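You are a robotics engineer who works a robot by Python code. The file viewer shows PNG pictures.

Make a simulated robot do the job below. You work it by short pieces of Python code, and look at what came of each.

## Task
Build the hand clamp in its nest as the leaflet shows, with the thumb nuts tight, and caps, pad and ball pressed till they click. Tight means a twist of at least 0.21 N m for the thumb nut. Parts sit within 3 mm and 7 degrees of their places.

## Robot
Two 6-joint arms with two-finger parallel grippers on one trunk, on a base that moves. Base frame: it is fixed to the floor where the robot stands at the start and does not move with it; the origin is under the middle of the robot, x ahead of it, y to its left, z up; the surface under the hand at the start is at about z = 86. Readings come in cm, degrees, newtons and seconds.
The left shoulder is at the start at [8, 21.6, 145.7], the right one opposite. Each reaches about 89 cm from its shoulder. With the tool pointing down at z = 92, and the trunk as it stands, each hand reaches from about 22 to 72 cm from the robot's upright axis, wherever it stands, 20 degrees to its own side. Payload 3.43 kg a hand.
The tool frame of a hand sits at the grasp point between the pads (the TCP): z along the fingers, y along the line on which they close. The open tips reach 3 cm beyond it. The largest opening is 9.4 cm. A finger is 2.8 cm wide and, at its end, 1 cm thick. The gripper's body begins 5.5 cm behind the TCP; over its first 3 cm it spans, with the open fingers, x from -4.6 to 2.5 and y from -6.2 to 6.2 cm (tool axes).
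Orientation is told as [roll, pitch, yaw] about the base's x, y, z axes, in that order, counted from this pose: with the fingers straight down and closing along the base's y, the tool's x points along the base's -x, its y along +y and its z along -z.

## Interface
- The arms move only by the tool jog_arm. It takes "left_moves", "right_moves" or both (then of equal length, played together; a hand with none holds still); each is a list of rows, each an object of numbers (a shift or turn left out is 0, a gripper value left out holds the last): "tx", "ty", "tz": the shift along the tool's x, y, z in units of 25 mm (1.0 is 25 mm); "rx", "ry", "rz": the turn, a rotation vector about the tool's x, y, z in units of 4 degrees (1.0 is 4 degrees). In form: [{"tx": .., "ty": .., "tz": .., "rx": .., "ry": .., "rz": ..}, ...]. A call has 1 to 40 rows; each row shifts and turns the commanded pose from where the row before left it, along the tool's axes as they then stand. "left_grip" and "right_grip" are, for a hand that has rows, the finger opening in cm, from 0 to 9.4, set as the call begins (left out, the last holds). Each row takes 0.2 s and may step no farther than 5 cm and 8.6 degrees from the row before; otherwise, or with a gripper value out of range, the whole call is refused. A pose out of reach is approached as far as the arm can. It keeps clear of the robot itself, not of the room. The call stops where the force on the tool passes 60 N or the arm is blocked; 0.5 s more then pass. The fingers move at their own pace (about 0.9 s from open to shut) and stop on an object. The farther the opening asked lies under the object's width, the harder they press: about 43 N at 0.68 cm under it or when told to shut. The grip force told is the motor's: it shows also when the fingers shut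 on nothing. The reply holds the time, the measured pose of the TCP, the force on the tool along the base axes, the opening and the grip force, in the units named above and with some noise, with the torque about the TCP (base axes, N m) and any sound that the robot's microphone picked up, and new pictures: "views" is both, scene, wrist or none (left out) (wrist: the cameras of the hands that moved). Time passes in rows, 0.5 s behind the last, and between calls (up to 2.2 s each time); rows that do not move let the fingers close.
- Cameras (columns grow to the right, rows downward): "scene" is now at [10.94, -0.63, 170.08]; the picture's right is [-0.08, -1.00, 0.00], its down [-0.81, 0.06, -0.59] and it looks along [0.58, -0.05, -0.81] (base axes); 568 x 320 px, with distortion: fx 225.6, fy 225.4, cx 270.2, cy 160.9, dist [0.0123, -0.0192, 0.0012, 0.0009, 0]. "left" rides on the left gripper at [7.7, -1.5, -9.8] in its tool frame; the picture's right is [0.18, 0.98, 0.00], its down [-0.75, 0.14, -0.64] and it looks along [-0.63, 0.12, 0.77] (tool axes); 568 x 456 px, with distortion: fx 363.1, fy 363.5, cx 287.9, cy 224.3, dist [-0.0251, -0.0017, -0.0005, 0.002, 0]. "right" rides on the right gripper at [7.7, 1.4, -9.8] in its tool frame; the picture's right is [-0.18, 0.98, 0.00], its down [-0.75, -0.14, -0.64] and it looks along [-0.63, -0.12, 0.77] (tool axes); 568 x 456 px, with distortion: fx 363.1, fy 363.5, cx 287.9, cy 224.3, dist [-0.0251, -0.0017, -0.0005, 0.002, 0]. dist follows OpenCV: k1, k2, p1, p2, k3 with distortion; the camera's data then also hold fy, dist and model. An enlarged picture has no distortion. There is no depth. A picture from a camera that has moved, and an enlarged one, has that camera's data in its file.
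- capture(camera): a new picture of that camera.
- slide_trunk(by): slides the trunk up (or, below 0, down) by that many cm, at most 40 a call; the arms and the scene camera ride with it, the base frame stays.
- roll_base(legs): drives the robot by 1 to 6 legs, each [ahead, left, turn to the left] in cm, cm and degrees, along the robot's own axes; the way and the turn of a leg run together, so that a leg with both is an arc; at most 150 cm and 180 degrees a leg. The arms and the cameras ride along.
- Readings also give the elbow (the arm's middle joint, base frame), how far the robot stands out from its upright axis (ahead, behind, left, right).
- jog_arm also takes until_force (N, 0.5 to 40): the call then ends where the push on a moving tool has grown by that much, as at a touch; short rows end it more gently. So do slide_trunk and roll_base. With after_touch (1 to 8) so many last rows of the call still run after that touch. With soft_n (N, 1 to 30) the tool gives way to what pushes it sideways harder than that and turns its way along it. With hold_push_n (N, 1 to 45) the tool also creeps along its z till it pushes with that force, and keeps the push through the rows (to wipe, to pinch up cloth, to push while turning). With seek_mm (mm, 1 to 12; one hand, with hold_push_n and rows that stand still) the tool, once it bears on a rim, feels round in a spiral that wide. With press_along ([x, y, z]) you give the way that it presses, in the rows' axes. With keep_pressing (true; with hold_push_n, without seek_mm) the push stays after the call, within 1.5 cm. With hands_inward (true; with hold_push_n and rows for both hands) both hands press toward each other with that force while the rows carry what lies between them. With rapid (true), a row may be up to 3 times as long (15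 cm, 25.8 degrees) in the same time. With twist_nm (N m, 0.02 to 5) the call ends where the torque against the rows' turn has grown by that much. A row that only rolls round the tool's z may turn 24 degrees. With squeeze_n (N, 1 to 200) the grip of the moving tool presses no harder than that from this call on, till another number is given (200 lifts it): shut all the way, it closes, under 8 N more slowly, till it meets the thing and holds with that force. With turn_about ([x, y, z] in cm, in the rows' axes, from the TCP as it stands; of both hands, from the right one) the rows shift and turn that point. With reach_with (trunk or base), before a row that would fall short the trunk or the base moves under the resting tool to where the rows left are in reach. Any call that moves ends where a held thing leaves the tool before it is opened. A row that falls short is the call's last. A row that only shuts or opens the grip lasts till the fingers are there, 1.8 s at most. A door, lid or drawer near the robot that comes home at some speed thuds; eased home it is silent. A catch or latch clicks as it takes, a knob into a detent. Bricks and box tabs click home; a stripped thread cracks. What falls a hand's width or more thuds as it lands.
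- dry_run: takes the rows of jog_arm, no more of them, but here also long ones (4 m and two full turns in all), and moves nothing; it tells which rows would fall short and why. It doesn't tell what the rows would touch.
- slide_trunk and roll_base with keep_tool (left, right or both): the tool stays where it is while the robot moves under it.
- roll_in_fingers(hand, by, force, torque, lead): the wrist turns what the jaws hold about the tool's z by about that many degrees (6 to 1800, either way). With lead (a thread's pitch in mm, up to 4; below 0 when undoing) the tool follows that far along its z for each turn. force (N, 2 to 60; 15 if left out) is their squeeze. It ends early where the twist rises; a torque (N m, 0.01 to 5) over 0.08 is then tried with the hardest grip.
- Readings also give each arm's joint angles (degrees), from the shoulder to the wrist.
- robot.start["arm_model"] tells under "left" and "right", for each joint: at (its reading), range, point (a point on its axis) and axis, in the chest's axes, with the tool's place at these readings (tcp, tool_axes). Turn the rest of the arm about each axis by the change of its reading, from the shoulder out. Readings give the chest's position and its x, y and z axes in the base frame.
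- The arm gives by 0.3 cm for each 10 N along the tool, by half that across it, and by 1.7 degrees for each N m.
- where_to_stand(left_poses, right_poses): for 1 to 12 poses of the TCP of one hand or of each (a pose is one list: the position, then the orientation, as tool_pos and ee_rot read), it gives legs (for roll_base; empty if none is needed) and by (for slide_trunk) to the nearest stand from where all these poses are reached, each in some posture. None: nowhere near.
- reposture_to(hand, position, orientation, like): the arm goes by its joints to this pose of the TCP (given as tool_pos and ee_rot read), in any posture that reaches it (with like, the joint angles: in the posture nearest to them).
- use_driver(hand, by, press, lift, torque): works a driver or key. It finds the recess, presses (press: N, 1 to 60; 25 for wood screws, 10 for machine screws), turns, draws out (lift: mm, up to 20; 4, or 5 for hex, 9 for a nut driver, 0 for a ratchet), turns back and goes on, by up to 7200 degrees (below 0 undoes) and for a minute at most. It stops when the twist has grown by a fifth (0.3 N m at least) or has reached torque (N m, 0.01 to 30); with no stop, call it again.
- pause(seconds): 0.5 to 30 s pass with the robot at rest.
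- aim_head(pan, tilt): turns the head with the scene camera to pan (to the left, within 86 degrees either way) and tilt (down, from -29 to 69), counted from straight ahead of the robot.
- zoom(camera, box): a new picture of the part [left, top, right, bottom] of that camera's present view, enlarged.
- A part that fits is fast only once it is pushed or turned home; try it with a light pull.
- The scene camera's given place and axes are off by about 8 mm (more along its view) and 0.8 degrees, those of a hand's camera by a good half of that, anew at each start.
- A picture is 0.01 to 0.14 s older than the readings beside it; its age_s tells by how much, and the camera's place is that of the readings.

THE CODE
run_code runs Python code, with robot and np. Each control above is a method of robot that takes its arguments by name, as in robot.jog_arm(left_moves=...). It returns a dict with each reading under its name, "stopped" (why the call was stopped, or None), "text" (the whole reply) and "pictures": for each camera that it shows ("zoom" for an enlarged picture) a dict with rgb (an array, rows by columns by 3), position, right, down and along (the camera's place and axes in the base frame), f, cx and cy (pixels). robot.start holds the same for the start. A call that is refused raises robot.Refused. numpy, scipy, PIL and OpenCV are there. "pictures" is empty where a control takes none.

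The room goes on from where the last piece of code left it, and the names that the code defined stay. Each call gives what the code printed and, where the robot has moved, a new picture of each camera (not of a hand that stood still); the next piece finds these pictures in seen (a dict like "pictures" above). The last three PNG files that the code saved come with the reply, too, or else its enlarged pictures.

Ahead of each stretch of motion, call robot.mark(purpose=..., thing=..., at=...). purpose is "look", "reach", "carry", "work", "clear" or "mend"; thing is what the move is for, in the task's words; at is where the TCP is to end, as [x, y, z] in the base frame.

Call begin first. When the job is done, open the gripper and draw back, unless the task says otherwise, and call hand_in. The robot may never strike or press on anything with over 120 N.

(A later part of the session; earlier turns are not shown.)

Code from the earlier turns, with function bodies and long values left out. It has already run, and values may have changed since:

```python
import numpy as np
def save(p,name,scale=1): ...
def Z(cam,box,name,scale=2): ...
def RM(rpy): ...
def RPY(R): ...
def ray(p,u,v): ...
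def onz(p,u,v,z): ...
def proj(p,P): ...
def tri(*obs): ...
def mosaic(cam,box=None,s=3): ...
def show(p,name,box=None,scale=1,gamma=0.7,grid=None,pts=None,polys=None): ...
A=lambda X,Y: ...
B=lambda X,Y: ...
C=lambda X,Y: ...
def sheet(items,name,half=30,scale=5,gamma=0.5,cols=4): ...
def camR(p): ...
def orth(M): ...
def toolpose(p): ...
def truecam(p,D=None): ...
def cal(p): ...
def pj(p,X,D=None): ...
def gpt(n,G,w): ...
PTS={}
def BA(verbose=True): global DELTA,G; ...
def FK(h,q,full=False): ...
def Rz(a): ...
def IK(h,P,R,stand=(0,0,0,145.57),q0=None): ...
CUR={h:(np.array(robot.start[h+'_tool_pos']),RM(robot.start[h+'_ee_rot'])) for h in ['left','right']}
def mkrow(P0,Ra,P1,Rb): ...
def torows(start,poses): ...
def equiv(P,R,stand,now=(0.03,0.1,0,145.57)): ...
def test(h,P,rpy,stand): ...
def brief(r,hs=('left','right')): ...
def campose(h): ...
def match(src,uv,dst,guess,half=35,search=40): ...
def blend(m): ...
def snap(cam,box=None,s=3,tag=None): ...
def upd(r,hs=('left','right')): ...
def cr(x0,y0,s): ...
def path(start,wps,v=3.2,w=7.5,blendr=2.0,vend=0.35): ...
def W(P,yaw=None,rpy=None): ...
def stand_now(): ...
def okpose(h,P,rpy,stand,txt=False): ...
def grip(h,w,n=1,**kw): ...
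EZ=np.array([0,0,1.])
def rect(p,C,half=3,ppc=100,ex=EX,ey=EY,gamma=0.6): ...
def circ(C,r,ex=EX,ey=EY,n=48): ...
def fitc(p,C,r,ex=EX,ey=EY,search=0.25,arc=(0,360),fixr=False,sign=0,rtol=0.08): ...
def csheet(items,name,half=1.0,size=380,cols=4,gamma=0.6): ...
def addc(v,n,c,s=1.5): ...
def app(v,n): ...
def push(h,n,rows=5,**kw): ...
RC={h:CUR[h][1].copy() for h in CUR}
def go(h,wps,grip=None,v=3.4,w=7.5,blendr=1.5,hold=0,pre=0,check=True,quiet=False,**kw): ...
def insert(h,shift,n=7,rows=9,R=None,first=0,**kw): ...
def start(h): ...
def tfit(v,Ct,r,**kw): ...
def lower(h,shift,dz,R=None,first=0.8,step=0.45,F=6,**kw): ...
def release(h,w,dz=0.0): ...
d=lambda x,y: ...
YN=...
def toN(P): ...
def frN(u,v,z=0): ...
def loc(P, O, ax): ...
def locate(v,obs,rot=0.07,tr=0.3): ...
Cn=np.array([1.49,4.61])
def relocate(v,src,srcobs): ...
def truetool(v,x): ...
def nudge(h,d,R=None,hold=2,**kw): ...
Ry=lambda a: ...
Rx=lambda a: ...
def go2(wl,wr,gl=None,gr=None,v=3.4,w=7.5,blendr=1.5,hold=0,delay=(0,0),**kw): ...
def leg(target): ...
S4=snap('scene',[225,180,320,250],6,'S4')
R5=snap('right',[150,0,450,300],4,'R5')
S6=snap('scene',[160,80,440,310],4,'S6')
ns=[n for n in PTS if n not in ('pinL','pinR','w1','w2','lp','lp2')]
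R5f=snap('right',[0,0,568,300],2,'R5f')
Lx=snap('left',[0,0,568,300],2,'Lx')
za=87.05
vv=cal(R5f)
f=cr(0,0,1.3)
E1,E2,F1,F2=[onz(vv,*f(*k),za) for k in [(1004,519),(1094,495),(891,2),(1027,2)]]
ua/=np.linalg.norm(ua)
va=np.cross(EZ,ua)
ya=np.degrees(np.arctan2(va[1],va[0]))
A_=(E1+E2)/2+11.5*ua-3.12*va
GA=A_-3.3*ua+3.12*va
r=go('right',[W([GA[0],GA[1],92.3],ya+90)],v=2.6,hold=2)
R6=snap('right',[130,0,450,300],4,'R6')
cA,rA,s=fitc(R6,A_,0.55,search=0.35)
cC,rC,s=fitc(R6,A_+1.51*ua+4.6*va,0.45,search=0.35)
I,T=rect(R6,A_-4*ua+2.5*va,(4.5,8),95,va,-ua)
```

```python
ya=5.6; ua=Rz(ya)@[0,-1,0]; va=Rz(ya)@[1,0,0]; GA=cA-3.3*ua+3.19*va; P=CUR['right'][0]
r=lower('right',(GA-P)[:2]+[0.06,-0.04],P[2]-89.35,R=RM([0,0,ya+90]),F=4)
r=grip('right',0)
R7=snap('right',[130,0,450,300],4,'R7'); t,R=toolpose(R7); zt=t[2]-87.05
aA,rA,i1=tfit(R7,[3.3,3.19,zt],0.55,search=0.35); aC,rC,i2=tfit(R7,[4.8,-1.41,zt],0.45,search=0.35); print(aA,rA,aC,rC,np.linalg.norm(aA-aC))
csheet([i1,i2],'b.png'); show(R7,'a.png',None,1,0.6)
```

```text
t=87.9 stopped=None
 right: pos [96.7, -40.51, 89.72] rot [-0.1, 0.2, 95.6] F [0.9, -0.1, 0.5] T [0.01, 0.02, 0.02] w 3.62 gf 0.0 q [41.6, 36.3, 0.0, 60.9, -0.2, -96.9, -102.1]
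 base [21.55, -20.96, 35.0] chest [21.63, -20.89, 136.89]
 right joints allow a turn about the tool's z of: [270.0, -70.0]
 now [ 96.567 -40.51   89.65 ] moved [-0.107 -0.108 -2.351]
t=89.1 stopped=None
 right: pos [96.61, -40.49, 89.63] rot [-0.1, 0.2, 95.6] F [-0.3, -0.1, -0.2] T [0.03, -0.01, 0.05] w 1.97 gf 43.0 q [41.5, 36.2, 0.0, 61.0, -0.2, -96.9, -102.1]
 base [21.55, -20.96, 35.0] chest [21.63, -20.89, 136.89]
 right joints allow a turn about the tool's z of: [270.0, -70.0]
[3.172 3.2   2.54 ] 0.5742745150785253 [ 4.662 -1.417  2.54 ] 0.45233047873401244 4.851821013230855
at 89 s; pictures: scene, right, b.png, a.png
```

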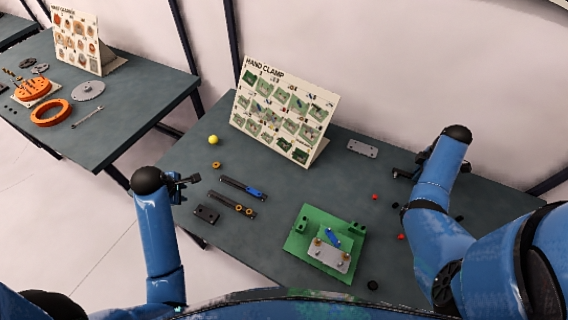

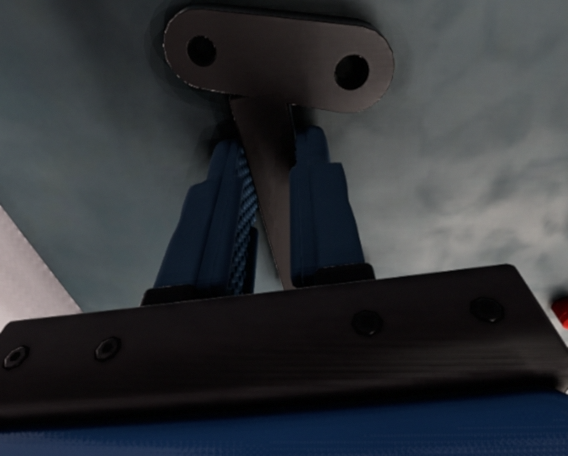

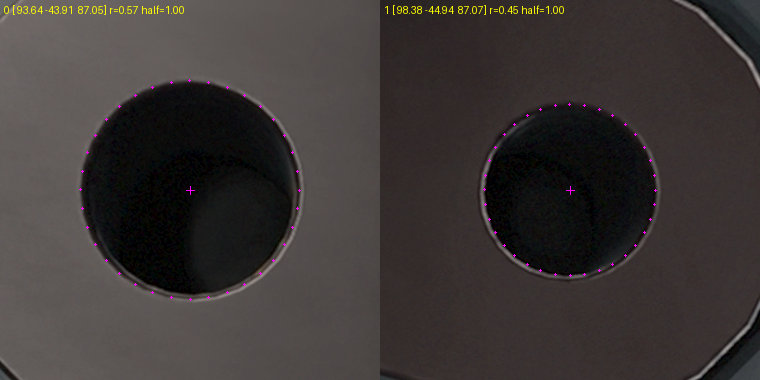

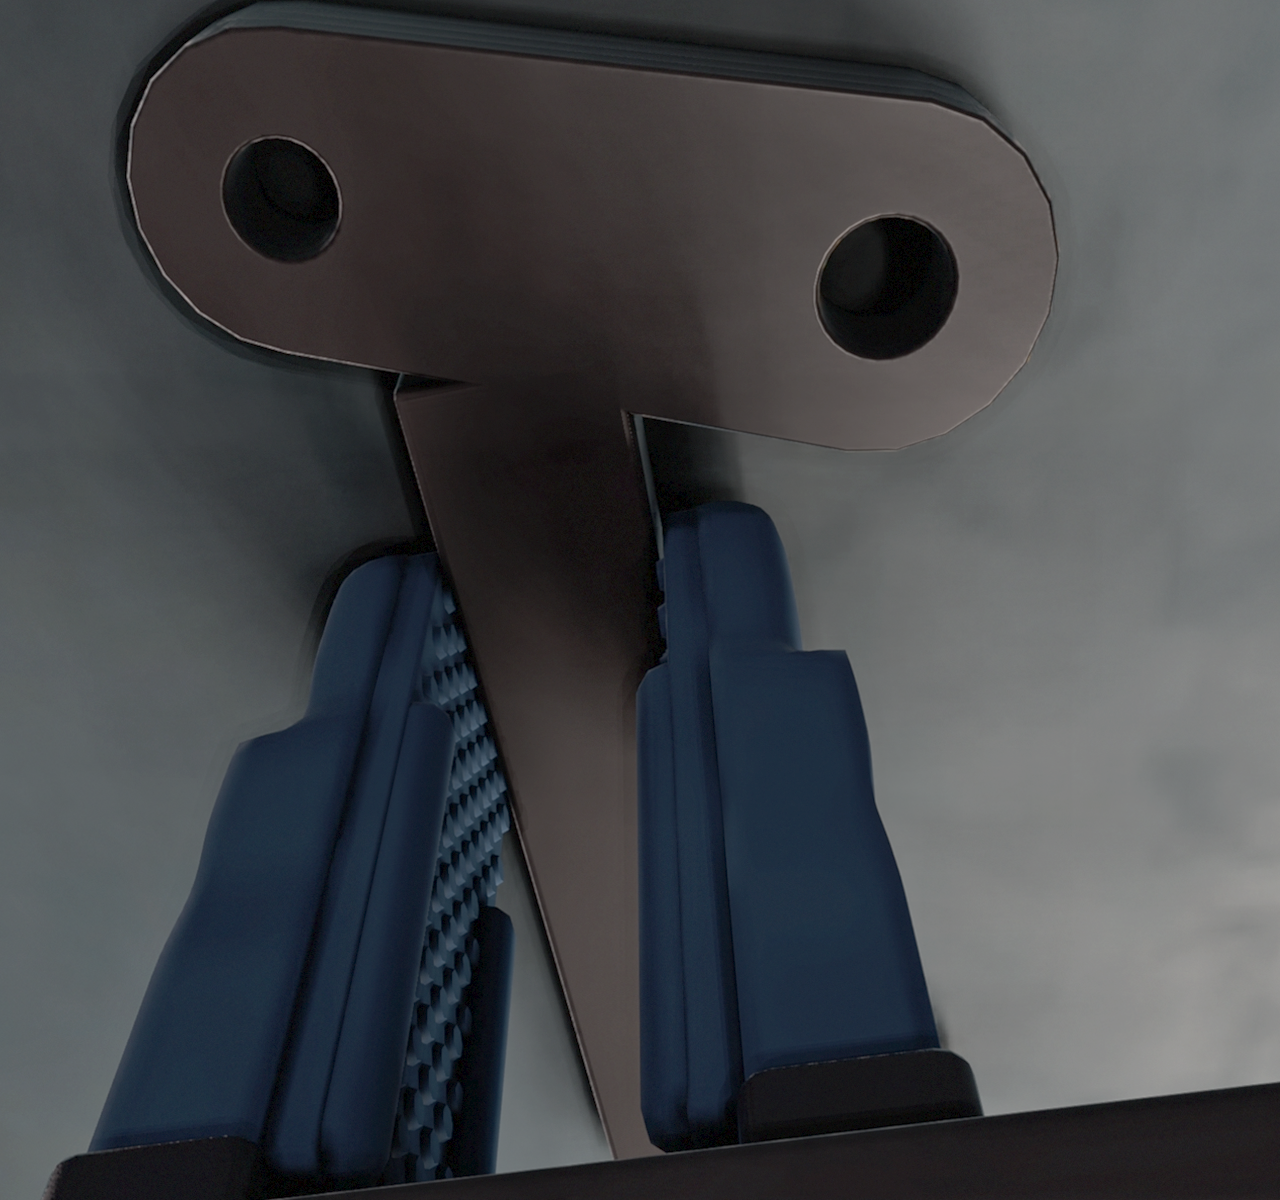

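```python
RN=RM([0,0,YN+90]); T0=frN(0,0)-RN@np.array([aA[0],aA[1],0]); print(T0)
robot.mark(purpose='carry',thing='clamp arm',at=[float(T0[0]),float(T0[1]),93.9])
r=robot.slide_trunk(by=13); brief(r); upd(r)
r=go('right',[([T0[0]+5,T0[1]-2,100.3],RN),([T0[0],T0[1],98.3],RN)],v=3.6,hold=2)
R8=snap('right',[100,0,568,300],4,'R8'); show(R8,'a.png',None,0.8,0.6,grid=100,pts=[pj(R8,PTS[n]) for n in ('studL','blkFL','nestNL','nestFL','gLn','gLf')]+[pj(R8,frN(0,0,3.3)),pj(R8,frN(*Cn,2.9))])
bA,rA,i1=tfit(R8,aA,0.57,search=0.25); bC,rC,i2=tfit(R8,aC,0.45,search=0.25); print(bA,rA,bC,rC,np.linalg.norm(bA-bC))
c2,r2,s=fitc(R8,PTS['studL'],0.305,search=0.3,fixr=True); print(c2-PTS['studL'])
csheet([i1,i2,(R8,c2,r2)],'b.png')
```

```text
[ 56.964 -14.678  90.082]
t=91.2 stopped=None
 left: pos [44.27, 27.79, 107.91] rot [-19.7, 0.9, 127.3] F [0.3, 1.4, 0.2] T [-0.01, 0.02, 0.02] w 3.11 gf 0.1 q [9.6, -1.2, 0.0, 122.7, 3.4, -102.0, 84.2]
 right: pos [96.54, -40.49, 102.51] rot [0.0, 0.2, 95.6] F [-1.2, 0.2, -3.9] T [-0.02, -0.02, -0.02] w 1.97 gf 43.7 q [41.5, 36.3, 0.0, 60.8, -0.2, -96.9, -102.1]
 base [21.55, -20.97, 35.0] chest [21.62, -20.92, 149.88]
t=94.9 stopped=None
 right: pos [56.9, -14.55, 98.54] rot [0.3, 0.0, 92.5] F [0.2, -0.1, -3.9] T [0.0, 0.0, 0.01] w 1.97 gf 43.4 q [-14.3, -15.5, 0.0, 121.1, 0.3, -105.7, -43.1]
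 base [21.55, -20.97, 35.0] chest [21.58, -20.88, 149.89]
 right joints allow a turn about the tool's z of: [210.0, -120.0]
 off [-0.123  0.101  0.216] [ 0.03   0.413 -0.204] 18 rows
[3.18  3.192 2.54 ] 0.54393397478167 [ 4.68  -1.387  2.54 ] 0.4466994942480623 4.818713184648133
[-0.101  0.206  0.   ]
at 95 s; pictures: scene, right, left, a.png, b.png
```

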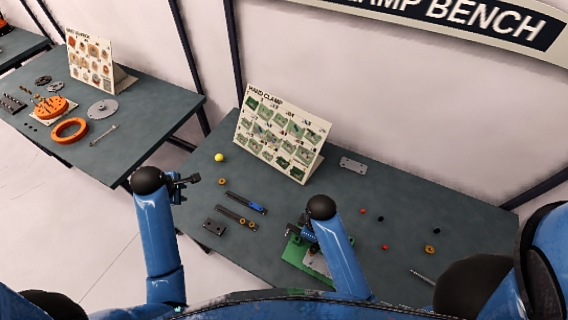

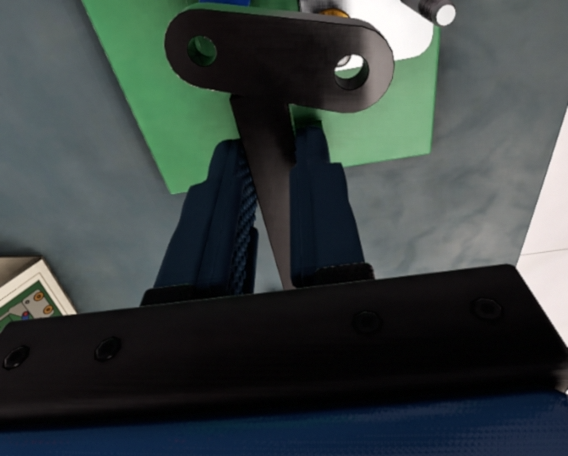

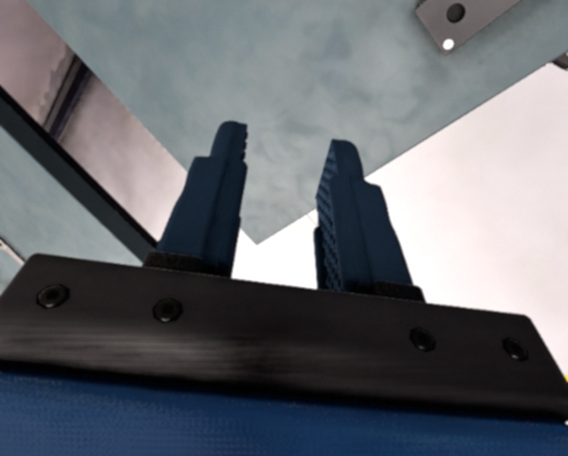

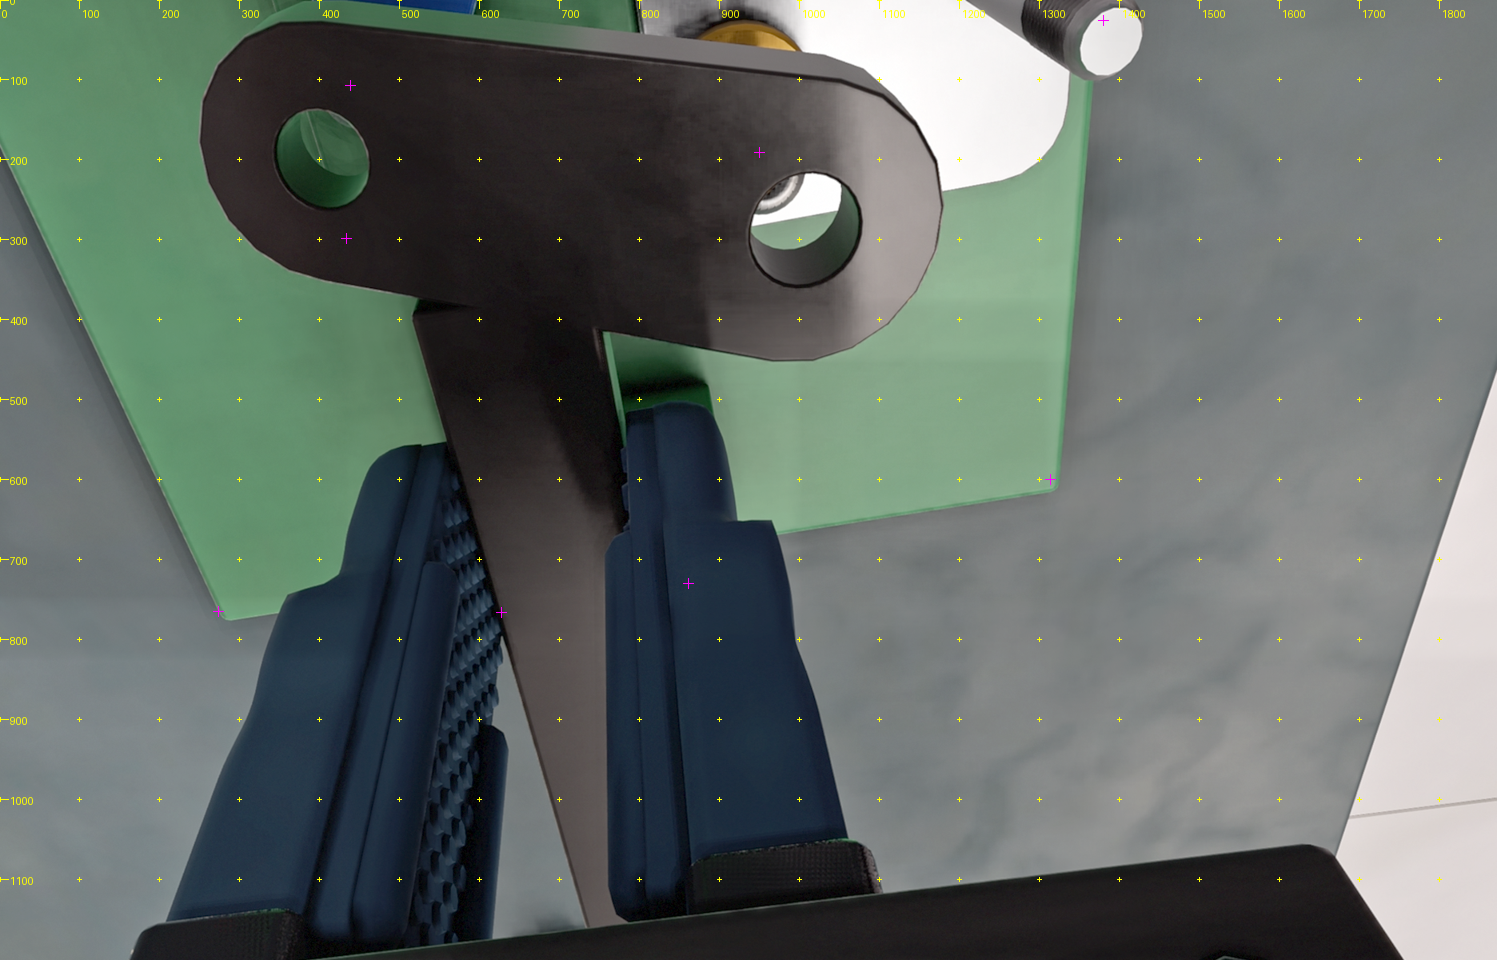

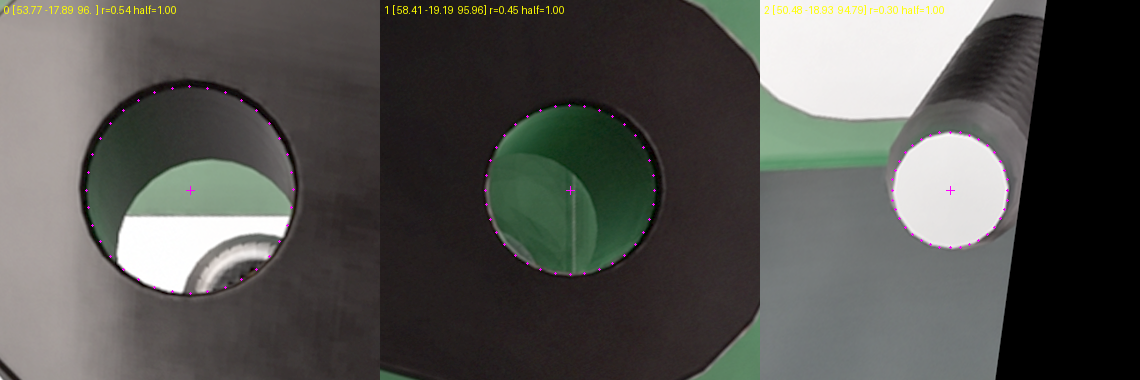

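```python
ob=[(PTS['studL'],pj(R8,c2),1.5),(PTS['nestFL'],(224/.8,620/.8),3),(PTS['nestNL'],(1056/.8,490/.8),3)]
x,res=locate(R8,ob); print(x,res); t,R=truetool(R8,x)
print('hole A',toN(t+R@[3.18,3.19,3.55]),'hole C',toN(t+R@[4.675,-1.40,3.55]),RPY(R))
cA,rA,s=fitc(R8,frN(0,0,3.2)-x[:3],0.49,search=0.15,arc=(95,170),fixr=True); print('pinA',toN(cA+x[:3]))
# pin tops from the scene views, relative to the studs
it=[(R8,cA,rA)]
for v in (S4,S6):
    d=[]
    for n in ('studL','studR'):
        c,r_,s=fitc(v,PTS[n],0.305,search=0.25,fixr=True); d.append(c-PTS[n])
    d=np.mean(d,0)
    for nm,X,rr in (('A',frN(0,0,3.3),0.335),('B',frN(8.7,0,3.3),0.335),('C',frN(1.56,4.7,2.9),0.22),('D',frN(5.38,2.4,2.9),0.22)):
        c,r_,s=fitc(v,X+d,rr,search=0.15,fixr=True); print(v['tag'],nm,toN(c-d)); it.append((v,c,r_))
csheet(it,'b.png',cols=5,size=300)
```

```text
[ 0.071 -0.188 -0.083 -0.002 -0.014 -0.003] [ 0.137 -0.028  0.103  0.246 -0.704 -0.219]
hole A [ 0.078 -0.082  4.821] hole C [1.589 4.503 4.788] [ 0.398 -0.045 92.436]
pinA [-0.027  0.031  3.2  ]
S4 A [-0.121 -0.06   3.3  ]
S4 B [ 8.581 -0.077  3.3  ]
S4 C [1.521 4.609 2.9  ]
S4 D [5.325 2.31  2.9  ]
S6 A [-0.007 -0.037  3.3  ]
S6 B [ 8.583 -0.095  3.3  ]
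S6 C [1.546 4.585 2.9  ]
S6 D [5.344 2.288 2.9  ]
at 95 s; pictures: b.png
```

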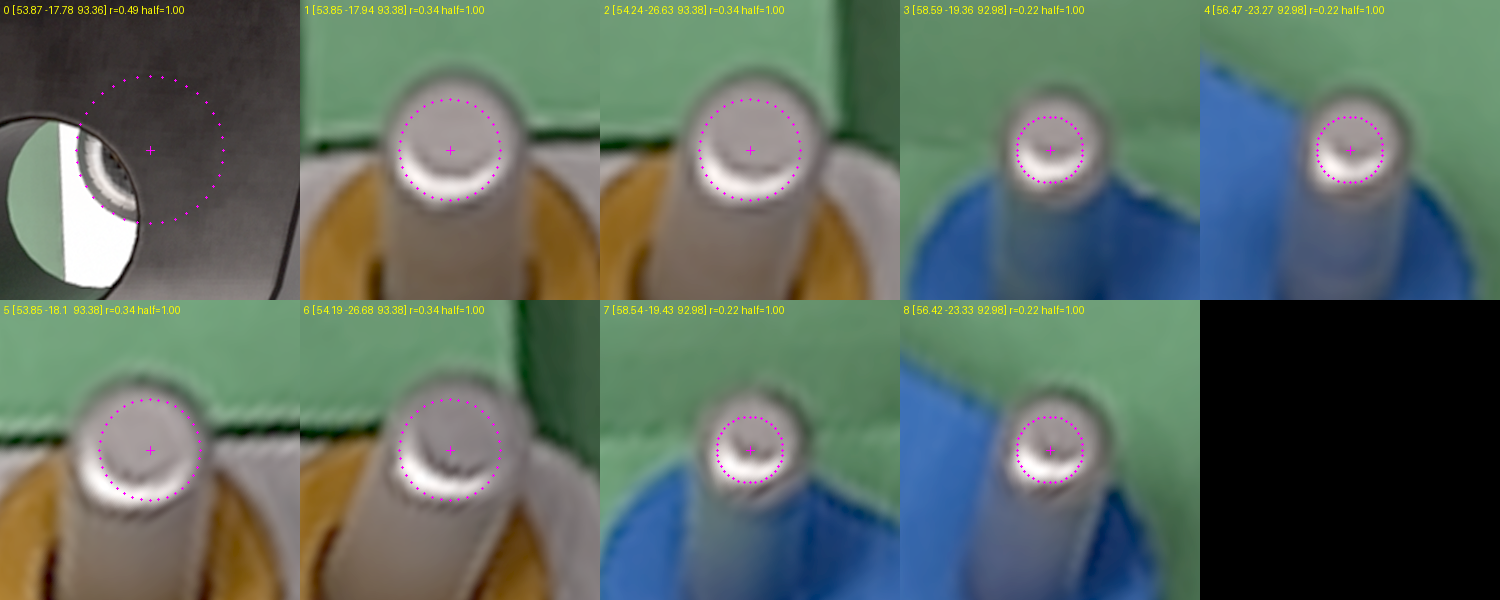

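```python
def step(h,d,R=None,n=2,hold=1,**kw):
    P,Rs=start(h); R=Rs if R is None else R; d=np.array(d,float)
    poses=[(P+d*(i+1)/n,R) for i in range(n)]
    r=robot.jog_arm(**{h+'_moves':torows((P,Rs),poses)+[{'tx':0}]*hold},**kw); upd(r,(h,)); RC[h]=R; brief(r,(h,)); print(' moved',CUR[h][0]-P); return r
r=step('right',[0.10,0.07,-1.05],R=RN)
R9=snap('right',[100,0,568,300],4,'R9')
ob2=relocate(R9,R8,ob); c2,r2,s=fitc(R9,PTS['studL']-x[:3],0.305,search=0.3,fixr=True); ob2=[o for o in ob2 if o[0] is not PTS['studL']]+[(PTS['studL'],pj(R9,c2),1.5)]
x,res=locate(R9,ob2); print(x,res); t,R=truetool(R9,x)
print('hole A',toN(t+R@[3.18,3.19,3.55]),'hole C',toN(t+R@[4.675,-1.40,3.55]),RPY(R))
cA,rA,s=fitc(R9,frN(0,0,3.2)-x[:3],0.49,search=0.15,arc=(95,170),fixr=True); print('pinA',toN(cA+x[:3]))
show(R9,'a.png',[200,0,1600,600],1.1,0.6)
```

```text
t=95.8 stopped=None
 right: pos [57.08, -14.65, 97.45] rot [-0.2, -0.2, 92.5] F [0.3, -1.2, -3.8] T [-0.02, 0.0, -0.01] w 1.97 gf 43.1 q [-14.3, -15.8, 0.0, 119.6, 0.1, -103.5, -43.2]
 base [21.55, -20.96, 35.0] chest [21.59, -20.88, 149.89]
 right joints allow a turn about the tool's z of: [210.0, -120.0]
 moved [ 0.23  -0.067 -1.075]
[-0.019 -0.017 -0.017  0.006  0.007  0.002] [ 0.137 -0.094  0.135  0.364 -0.06  -0.069]
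hole A [-0.03   0.096  3.77 ] hole C [1.481 4.681 3.776] [-0.15  -0.23  92.441]
pinA [-0.015  0.008  3.2  ]
at 96 s; pictures: scene, right, a.png
```

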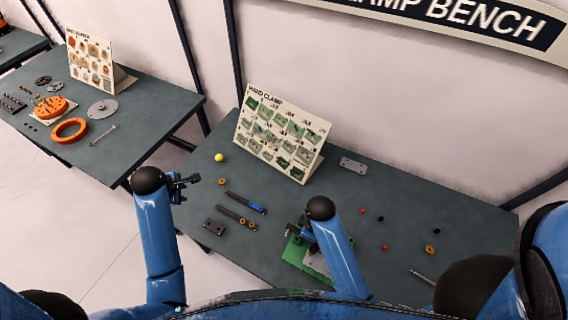

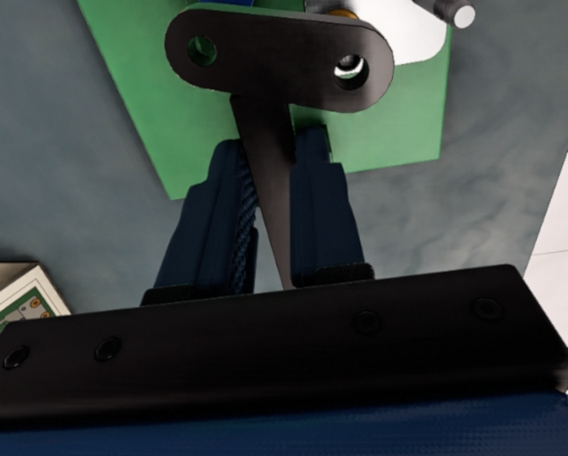

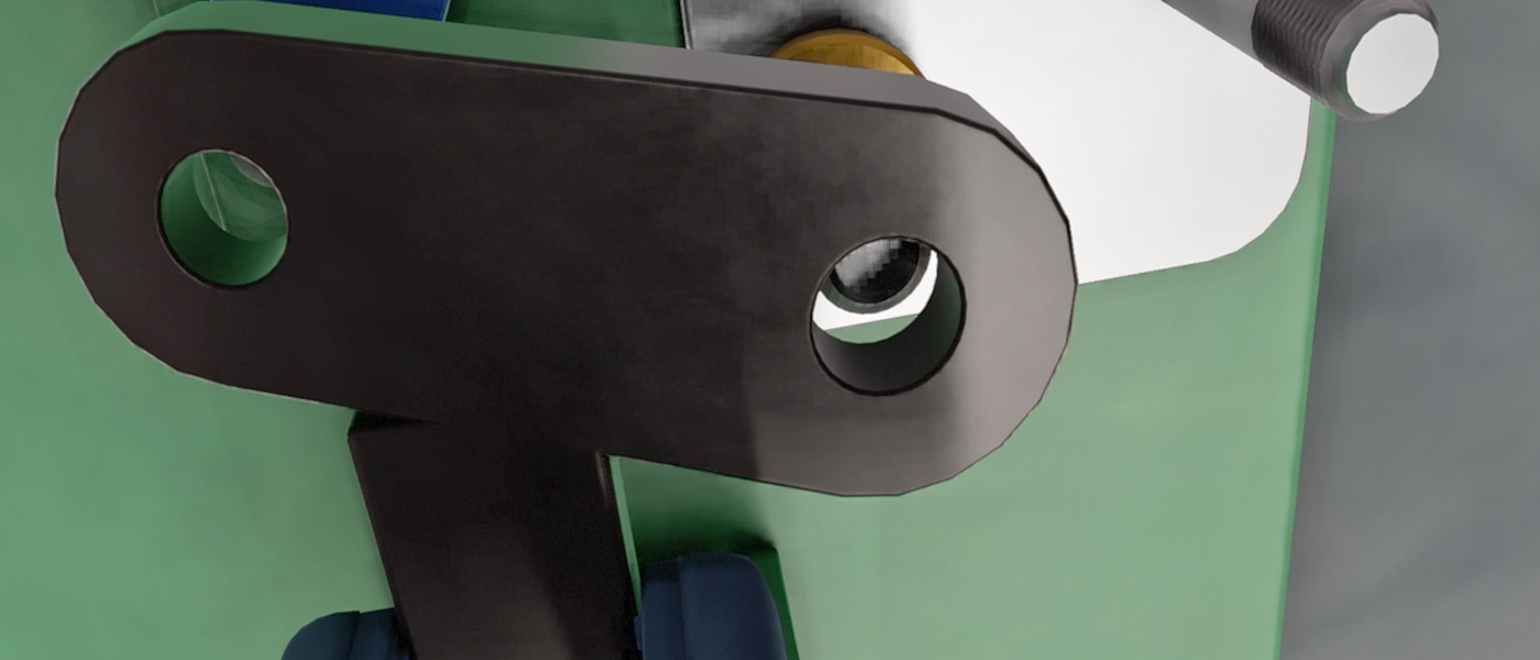

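```python
r=lower('right',[-0.05,-0.025],3.9,first=0.35,step=0.3,F=7)
R10=snap('right',[100,0,568,300],3,'R10'); show(R10,'a.png',None,1.1,0.6)
```

```text
t=97.4 stopped=stopped in row 5 (right hand): the force on the tool changed by as much as was asked; the commanded pose now lies on the row's line, as far along as the tool got
 right: pos [57.03, -14.38, 96.81] rot [-0.1, 0.0, 92.6] F [-0.4, -0.1, -4.0] T [-0.01, 0.02, 0.02] w 1.97 gf 43.4 q [-14.8, -15.7, 0.0, 118.3, -0.1, -102.5, -42.8]
 base [21.56, -20.97, 35.0] chest [21.6, -20.9, 149.88]
 right joints allow a turn about the tool's z of: [210.0, -130.0] | stopped in row 5 (right hand): the force on the tool changed by as much as was asked; the commanded pose now lies on the row's line, as far along as the tool got
 now [ 56.959 -14.433  96.804] moved [-0.112  0.211 -0.637]
at 97 s; pictures: scene, right, a.png
```

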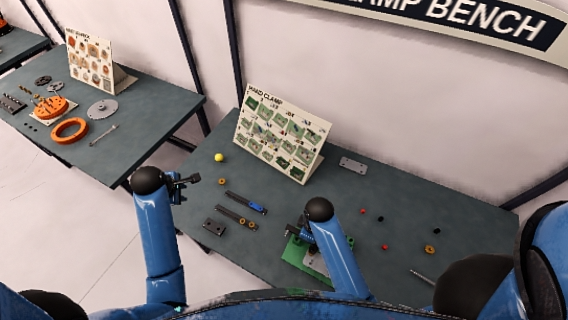

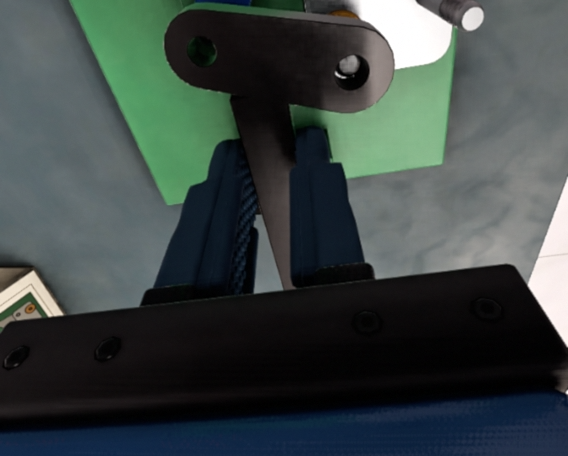

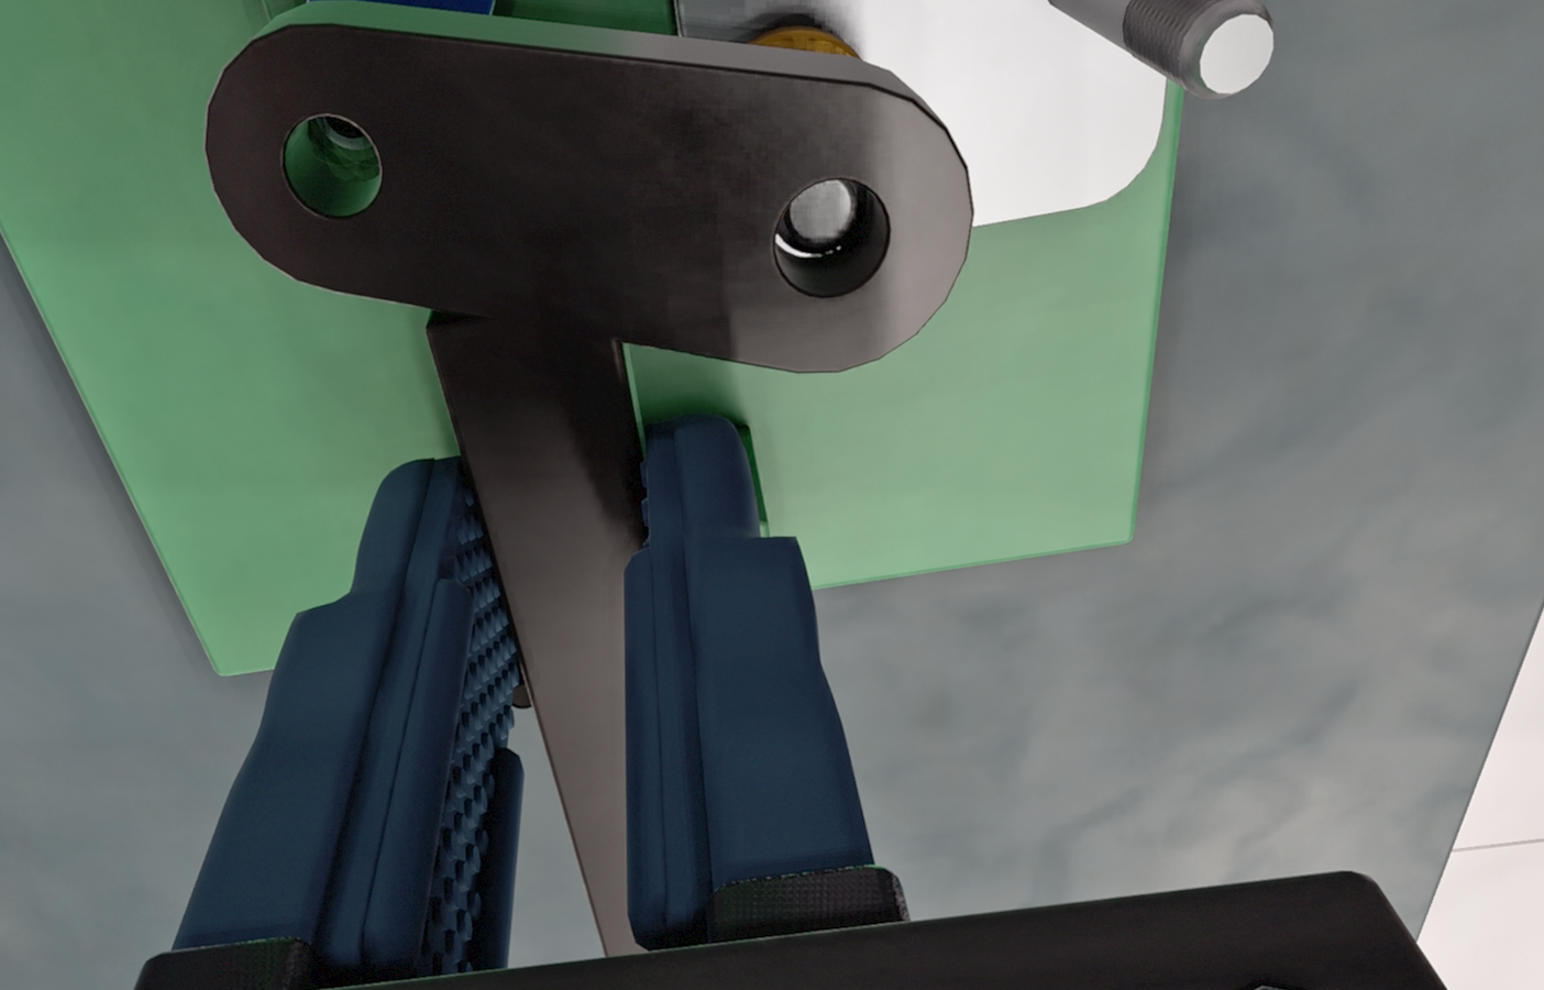

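```python
R10=snap('right',[100,0,568,300],4,'R10')
def reloc(v,src,ob,x0,extra=('studL',)):
    o2=[o for o in relocate(v,src,ob) if not any(o[0] is PTS[n] for n in extra)]
    for n in extra:
        c,r_,s=fitc(v,PTS[n],0.305,search=0.3,fixr=True); o2.append((PTS[n],pj(v,c),1.5))
    x,res=locate(v,o2); print(x,res); return o2,x
ob3,x=reloc(R10,R9,ob2,x); t,R=truetool(R10,x)
bA,rA,i1=tfit(R10,aA,0.55,search=0.15); bC,rC,i2=tfit(R10,aC,0.45,search=0.15); print(bA,bC)
print('hole A',toN(t+R@[bA[0],bA[1],3.55]),'hole C',toN(t+R@[bC[0],bC[1],3.55]),RPY(R))
cA,rA,s=fitc(R10,frN(0,0,3.3)-x[:3],0.335,search=0.2,fixr=True); print('pinA',toN(cA+x[:3]))
cC,rC,s=fitc(R10,frN(1.55,4.69,2.9)-x[:3],0.2,search=0.15,fixr=True,arc=(20,160)); print('pinC',toN(cC+x[:3]))
csheet([(R10,cA,rA),(R10,cC,rC)],'b.png',size=500,gamma=0.4)
```

```text
[ 0.075 -0.129 -0.039 -0.003 -0.011 -0.013] [ 0.062 -0.055 -0.744  0.05   0.147 -0.014]
[3.155 3.211 2.54 ] [ 4.663 -1.391  2.54 ]
hole A [-0.131  0.067  3.129] hole C [1.384 4.666 3.14 ] [-0.115  0.042 92.567]
pinA [-0.192  0.11   3.3  ]
pinC [1.542 4.7   2.9  ]
at 97 s; pictures: b.png
```

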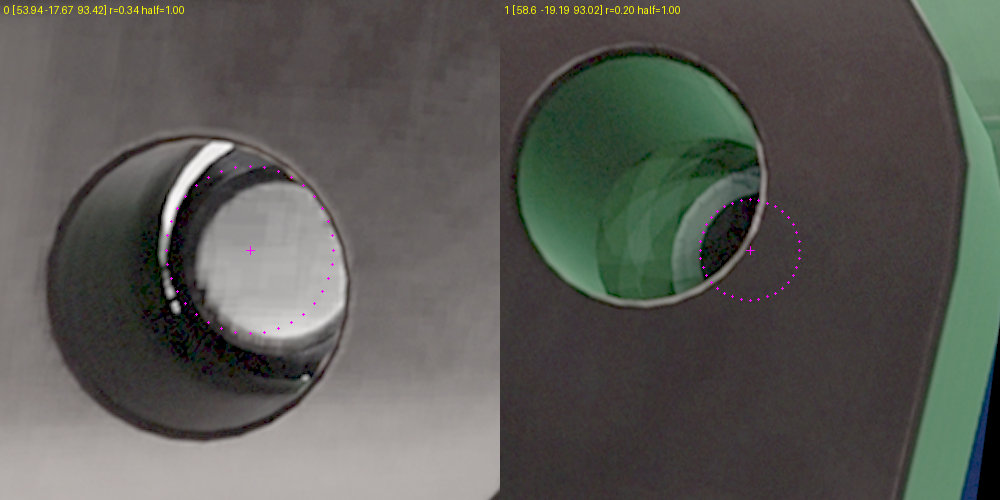

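```python
r=insert('right',[-0.03,-0.13],5,13)
R11=snap('right',[100,0,568,300],3,'R11'); show(R11,'a.png',None,1.1,0.6)
```

```text
t=100.4 stopped=None
 right: pos [57.03, -14.52, 94.74] rot [-0.2, 0.0, 92.6] F [0.0, -0.6, -4.4] T [0.0, 0.0, 0.01] w 1.97 gf 43.4 q [-14.7, -16.2, 0.0, 114.9, -0.2, -98.6, -42.9]
 base [21.55, -20.96, 35.0] chest [21.58, -20.88, 149.89]
 right joints allow a turn about the tool's z of: [210.0, -120.0]
 moved [-0.003 -0.096 -2.107]
at 100 s; pictures: scene, right, a.png
```

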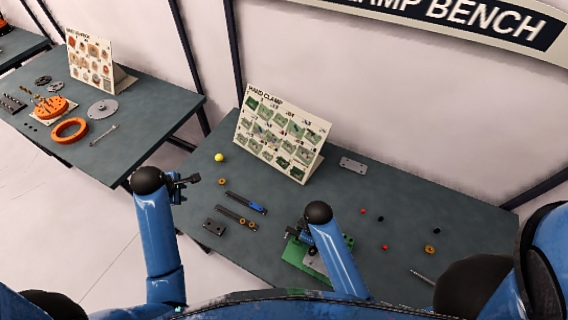

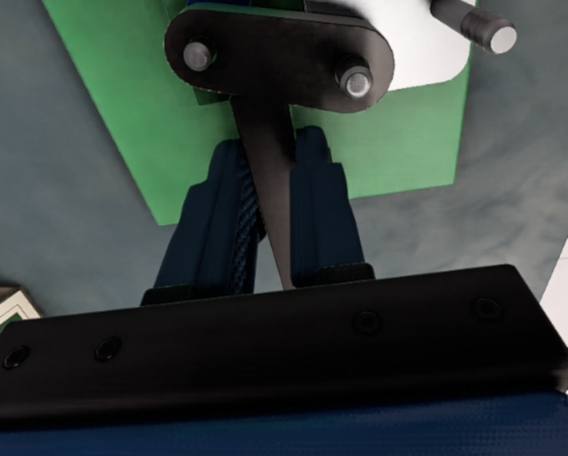

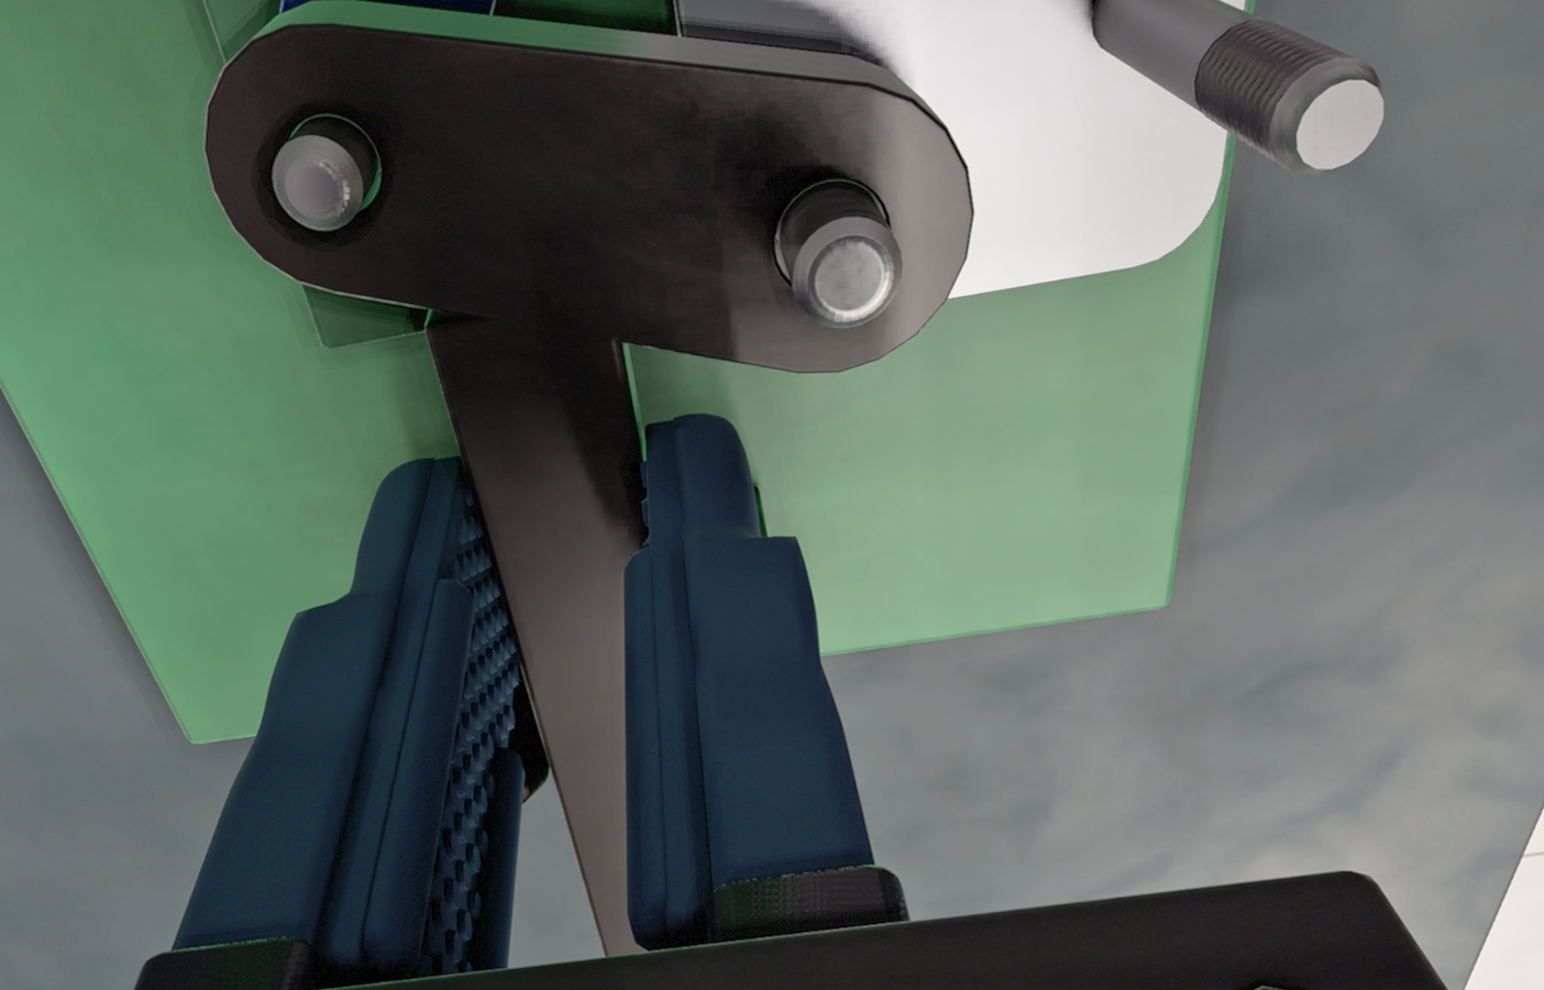

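```python
r=insert('right',[0,0],7,6)
R12=snap('right',[100,0,568,300],3,'R12'); show(R12,'a.png',None,1.1,0.6)
```

```text
t=101.8 stopped=None
 right: pos [56.98, -14.62, 94.24] rot [0.0, -0.3, 92.5] F [0.7, -0.9, 3.7] T [0.17, 0.09, -0.02] w 1.97 gf 42.9 q [-14.3, -16.1, 0.0, 113.9, 0.2, -97.6, -43.2]
 base [21.55, -20.97, 35.0] chest [21.4, -21.02, 149.95]
 right joints allow a turn about the tool's z of: [210.0, -120.0]
 moved [-0.054 -0.077 -0.497]
at 102 s; pictures: scene, right, a.png
```

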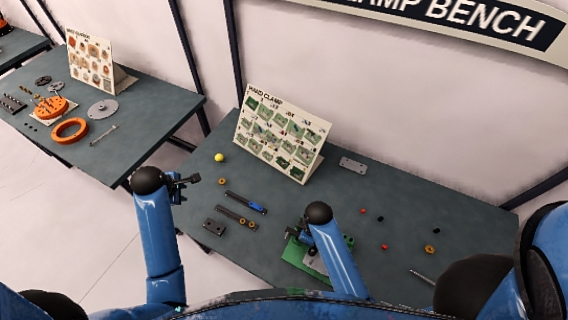

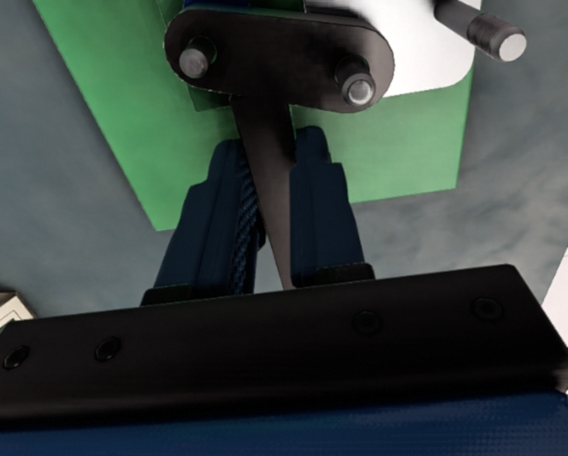

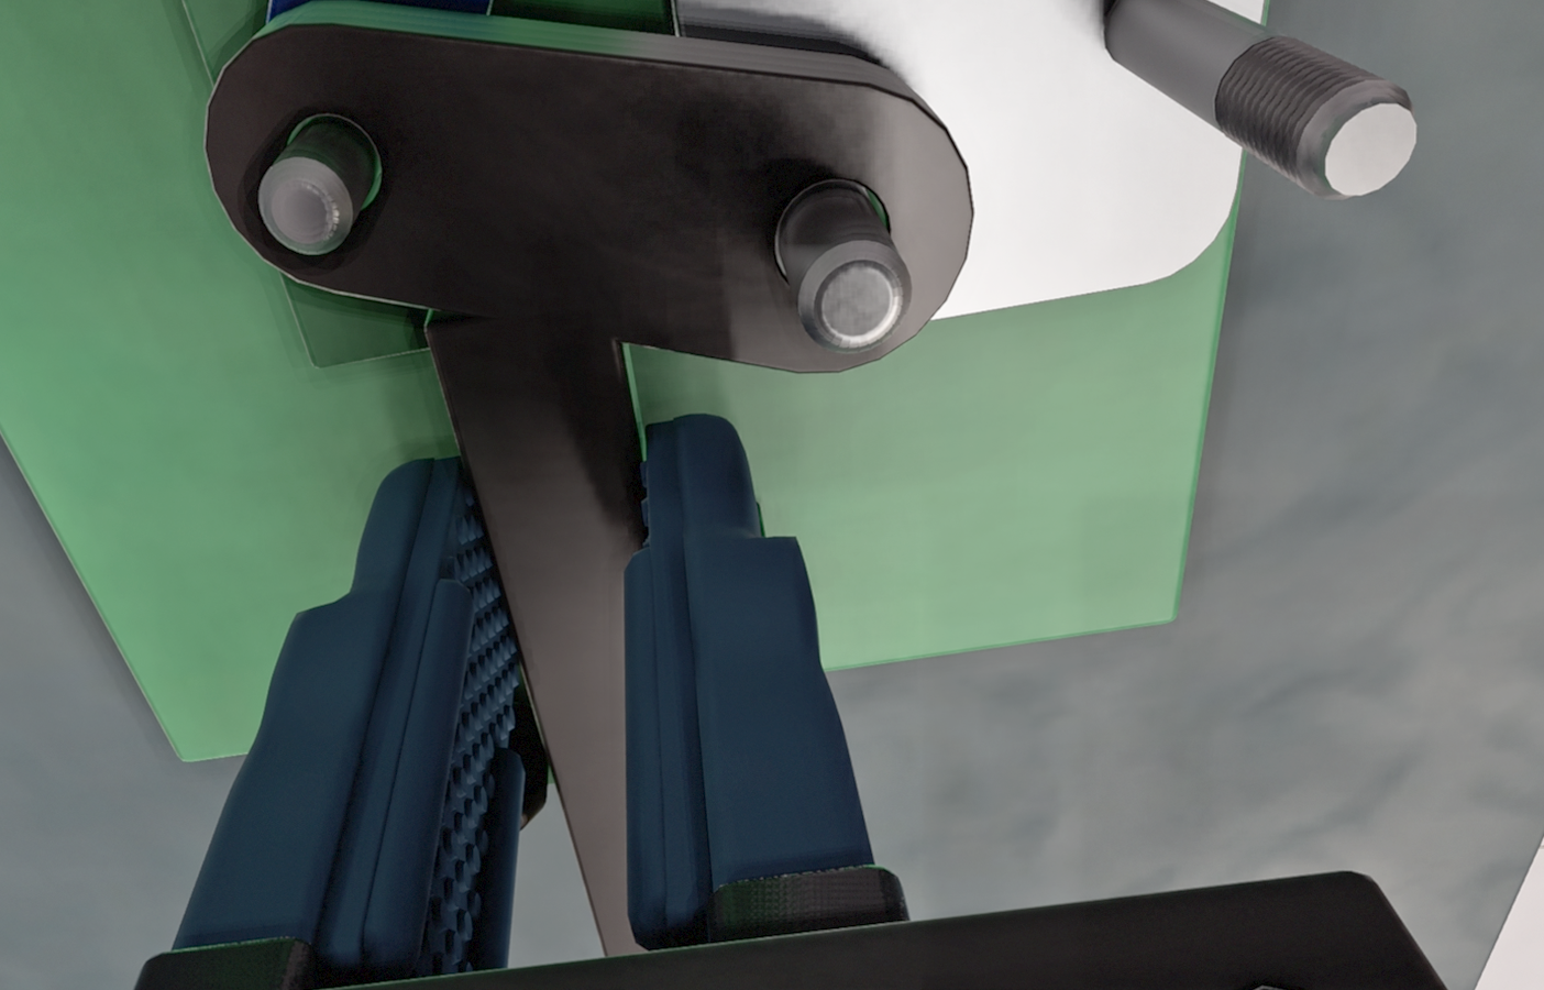

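```python
R12=snap('right',[100,0,568,300],4,'R12')
c2,r2,s=fitc(R12,PTS['studL'],0.305,search=0.3,fixr=True); k=4/3/1.1
ob4=[(PTS['studL'],pj(R12,c2),1.5),(PTS['nestFL'],(183*k,762*k),3),(PTS['nestNL'],(1175*k,623*k),3),(PTS['blkFL'],(312*k,367*k),3)]
x,res=locate(R12,ob4); print(x,res); t,R=truetool(R12,x)
bA,rA,i1=tfit(R12,aA,0.55,search=0.15,arc=(120,260)); print(bA)
print('hole A top',toN(t+R@[3.17,3.2,2.54]),'hole C top',toN(t+R@[4.665,-1.40,2.54]),'TCP',toN(t),RPY(R))
# thickness of the arm from the picture on the table
tt,RR=toolpose(R7)
show(R7,'a.png',[100,0,1100,480],1.5,0.5,polys=[pj(R7,tt+circ([3.172,3.2,2.54+d],0.545)@RR.T) for d in (0,1.0,1.2)])
show(R9,'b.png',[800,100,1200,420],3,0.5,polys=[pj(R9,toolpose(R9)[0]+circ([3.18,3.192,2.54+d],0.545)@toolpose(R9)[1].T) for d in (0,1.0,1.2)])
```

```text
[ 0.061 -0.076 -0.028 -0.002 -0.039 -0.032] [ 0.189 -0.099 -1.16   0.    -1.349 -0.315  1.012  0.537]
[3.17  3.202 2.54 ]
hole A top [-0.016 -0.004  1.532] hole C top [1.487 4.593 1.528] TCP [-3.168  3.199  4.09 ] [-0.045 -0.283 92.537]
at 102 s; pictures: a.png, b.png
```

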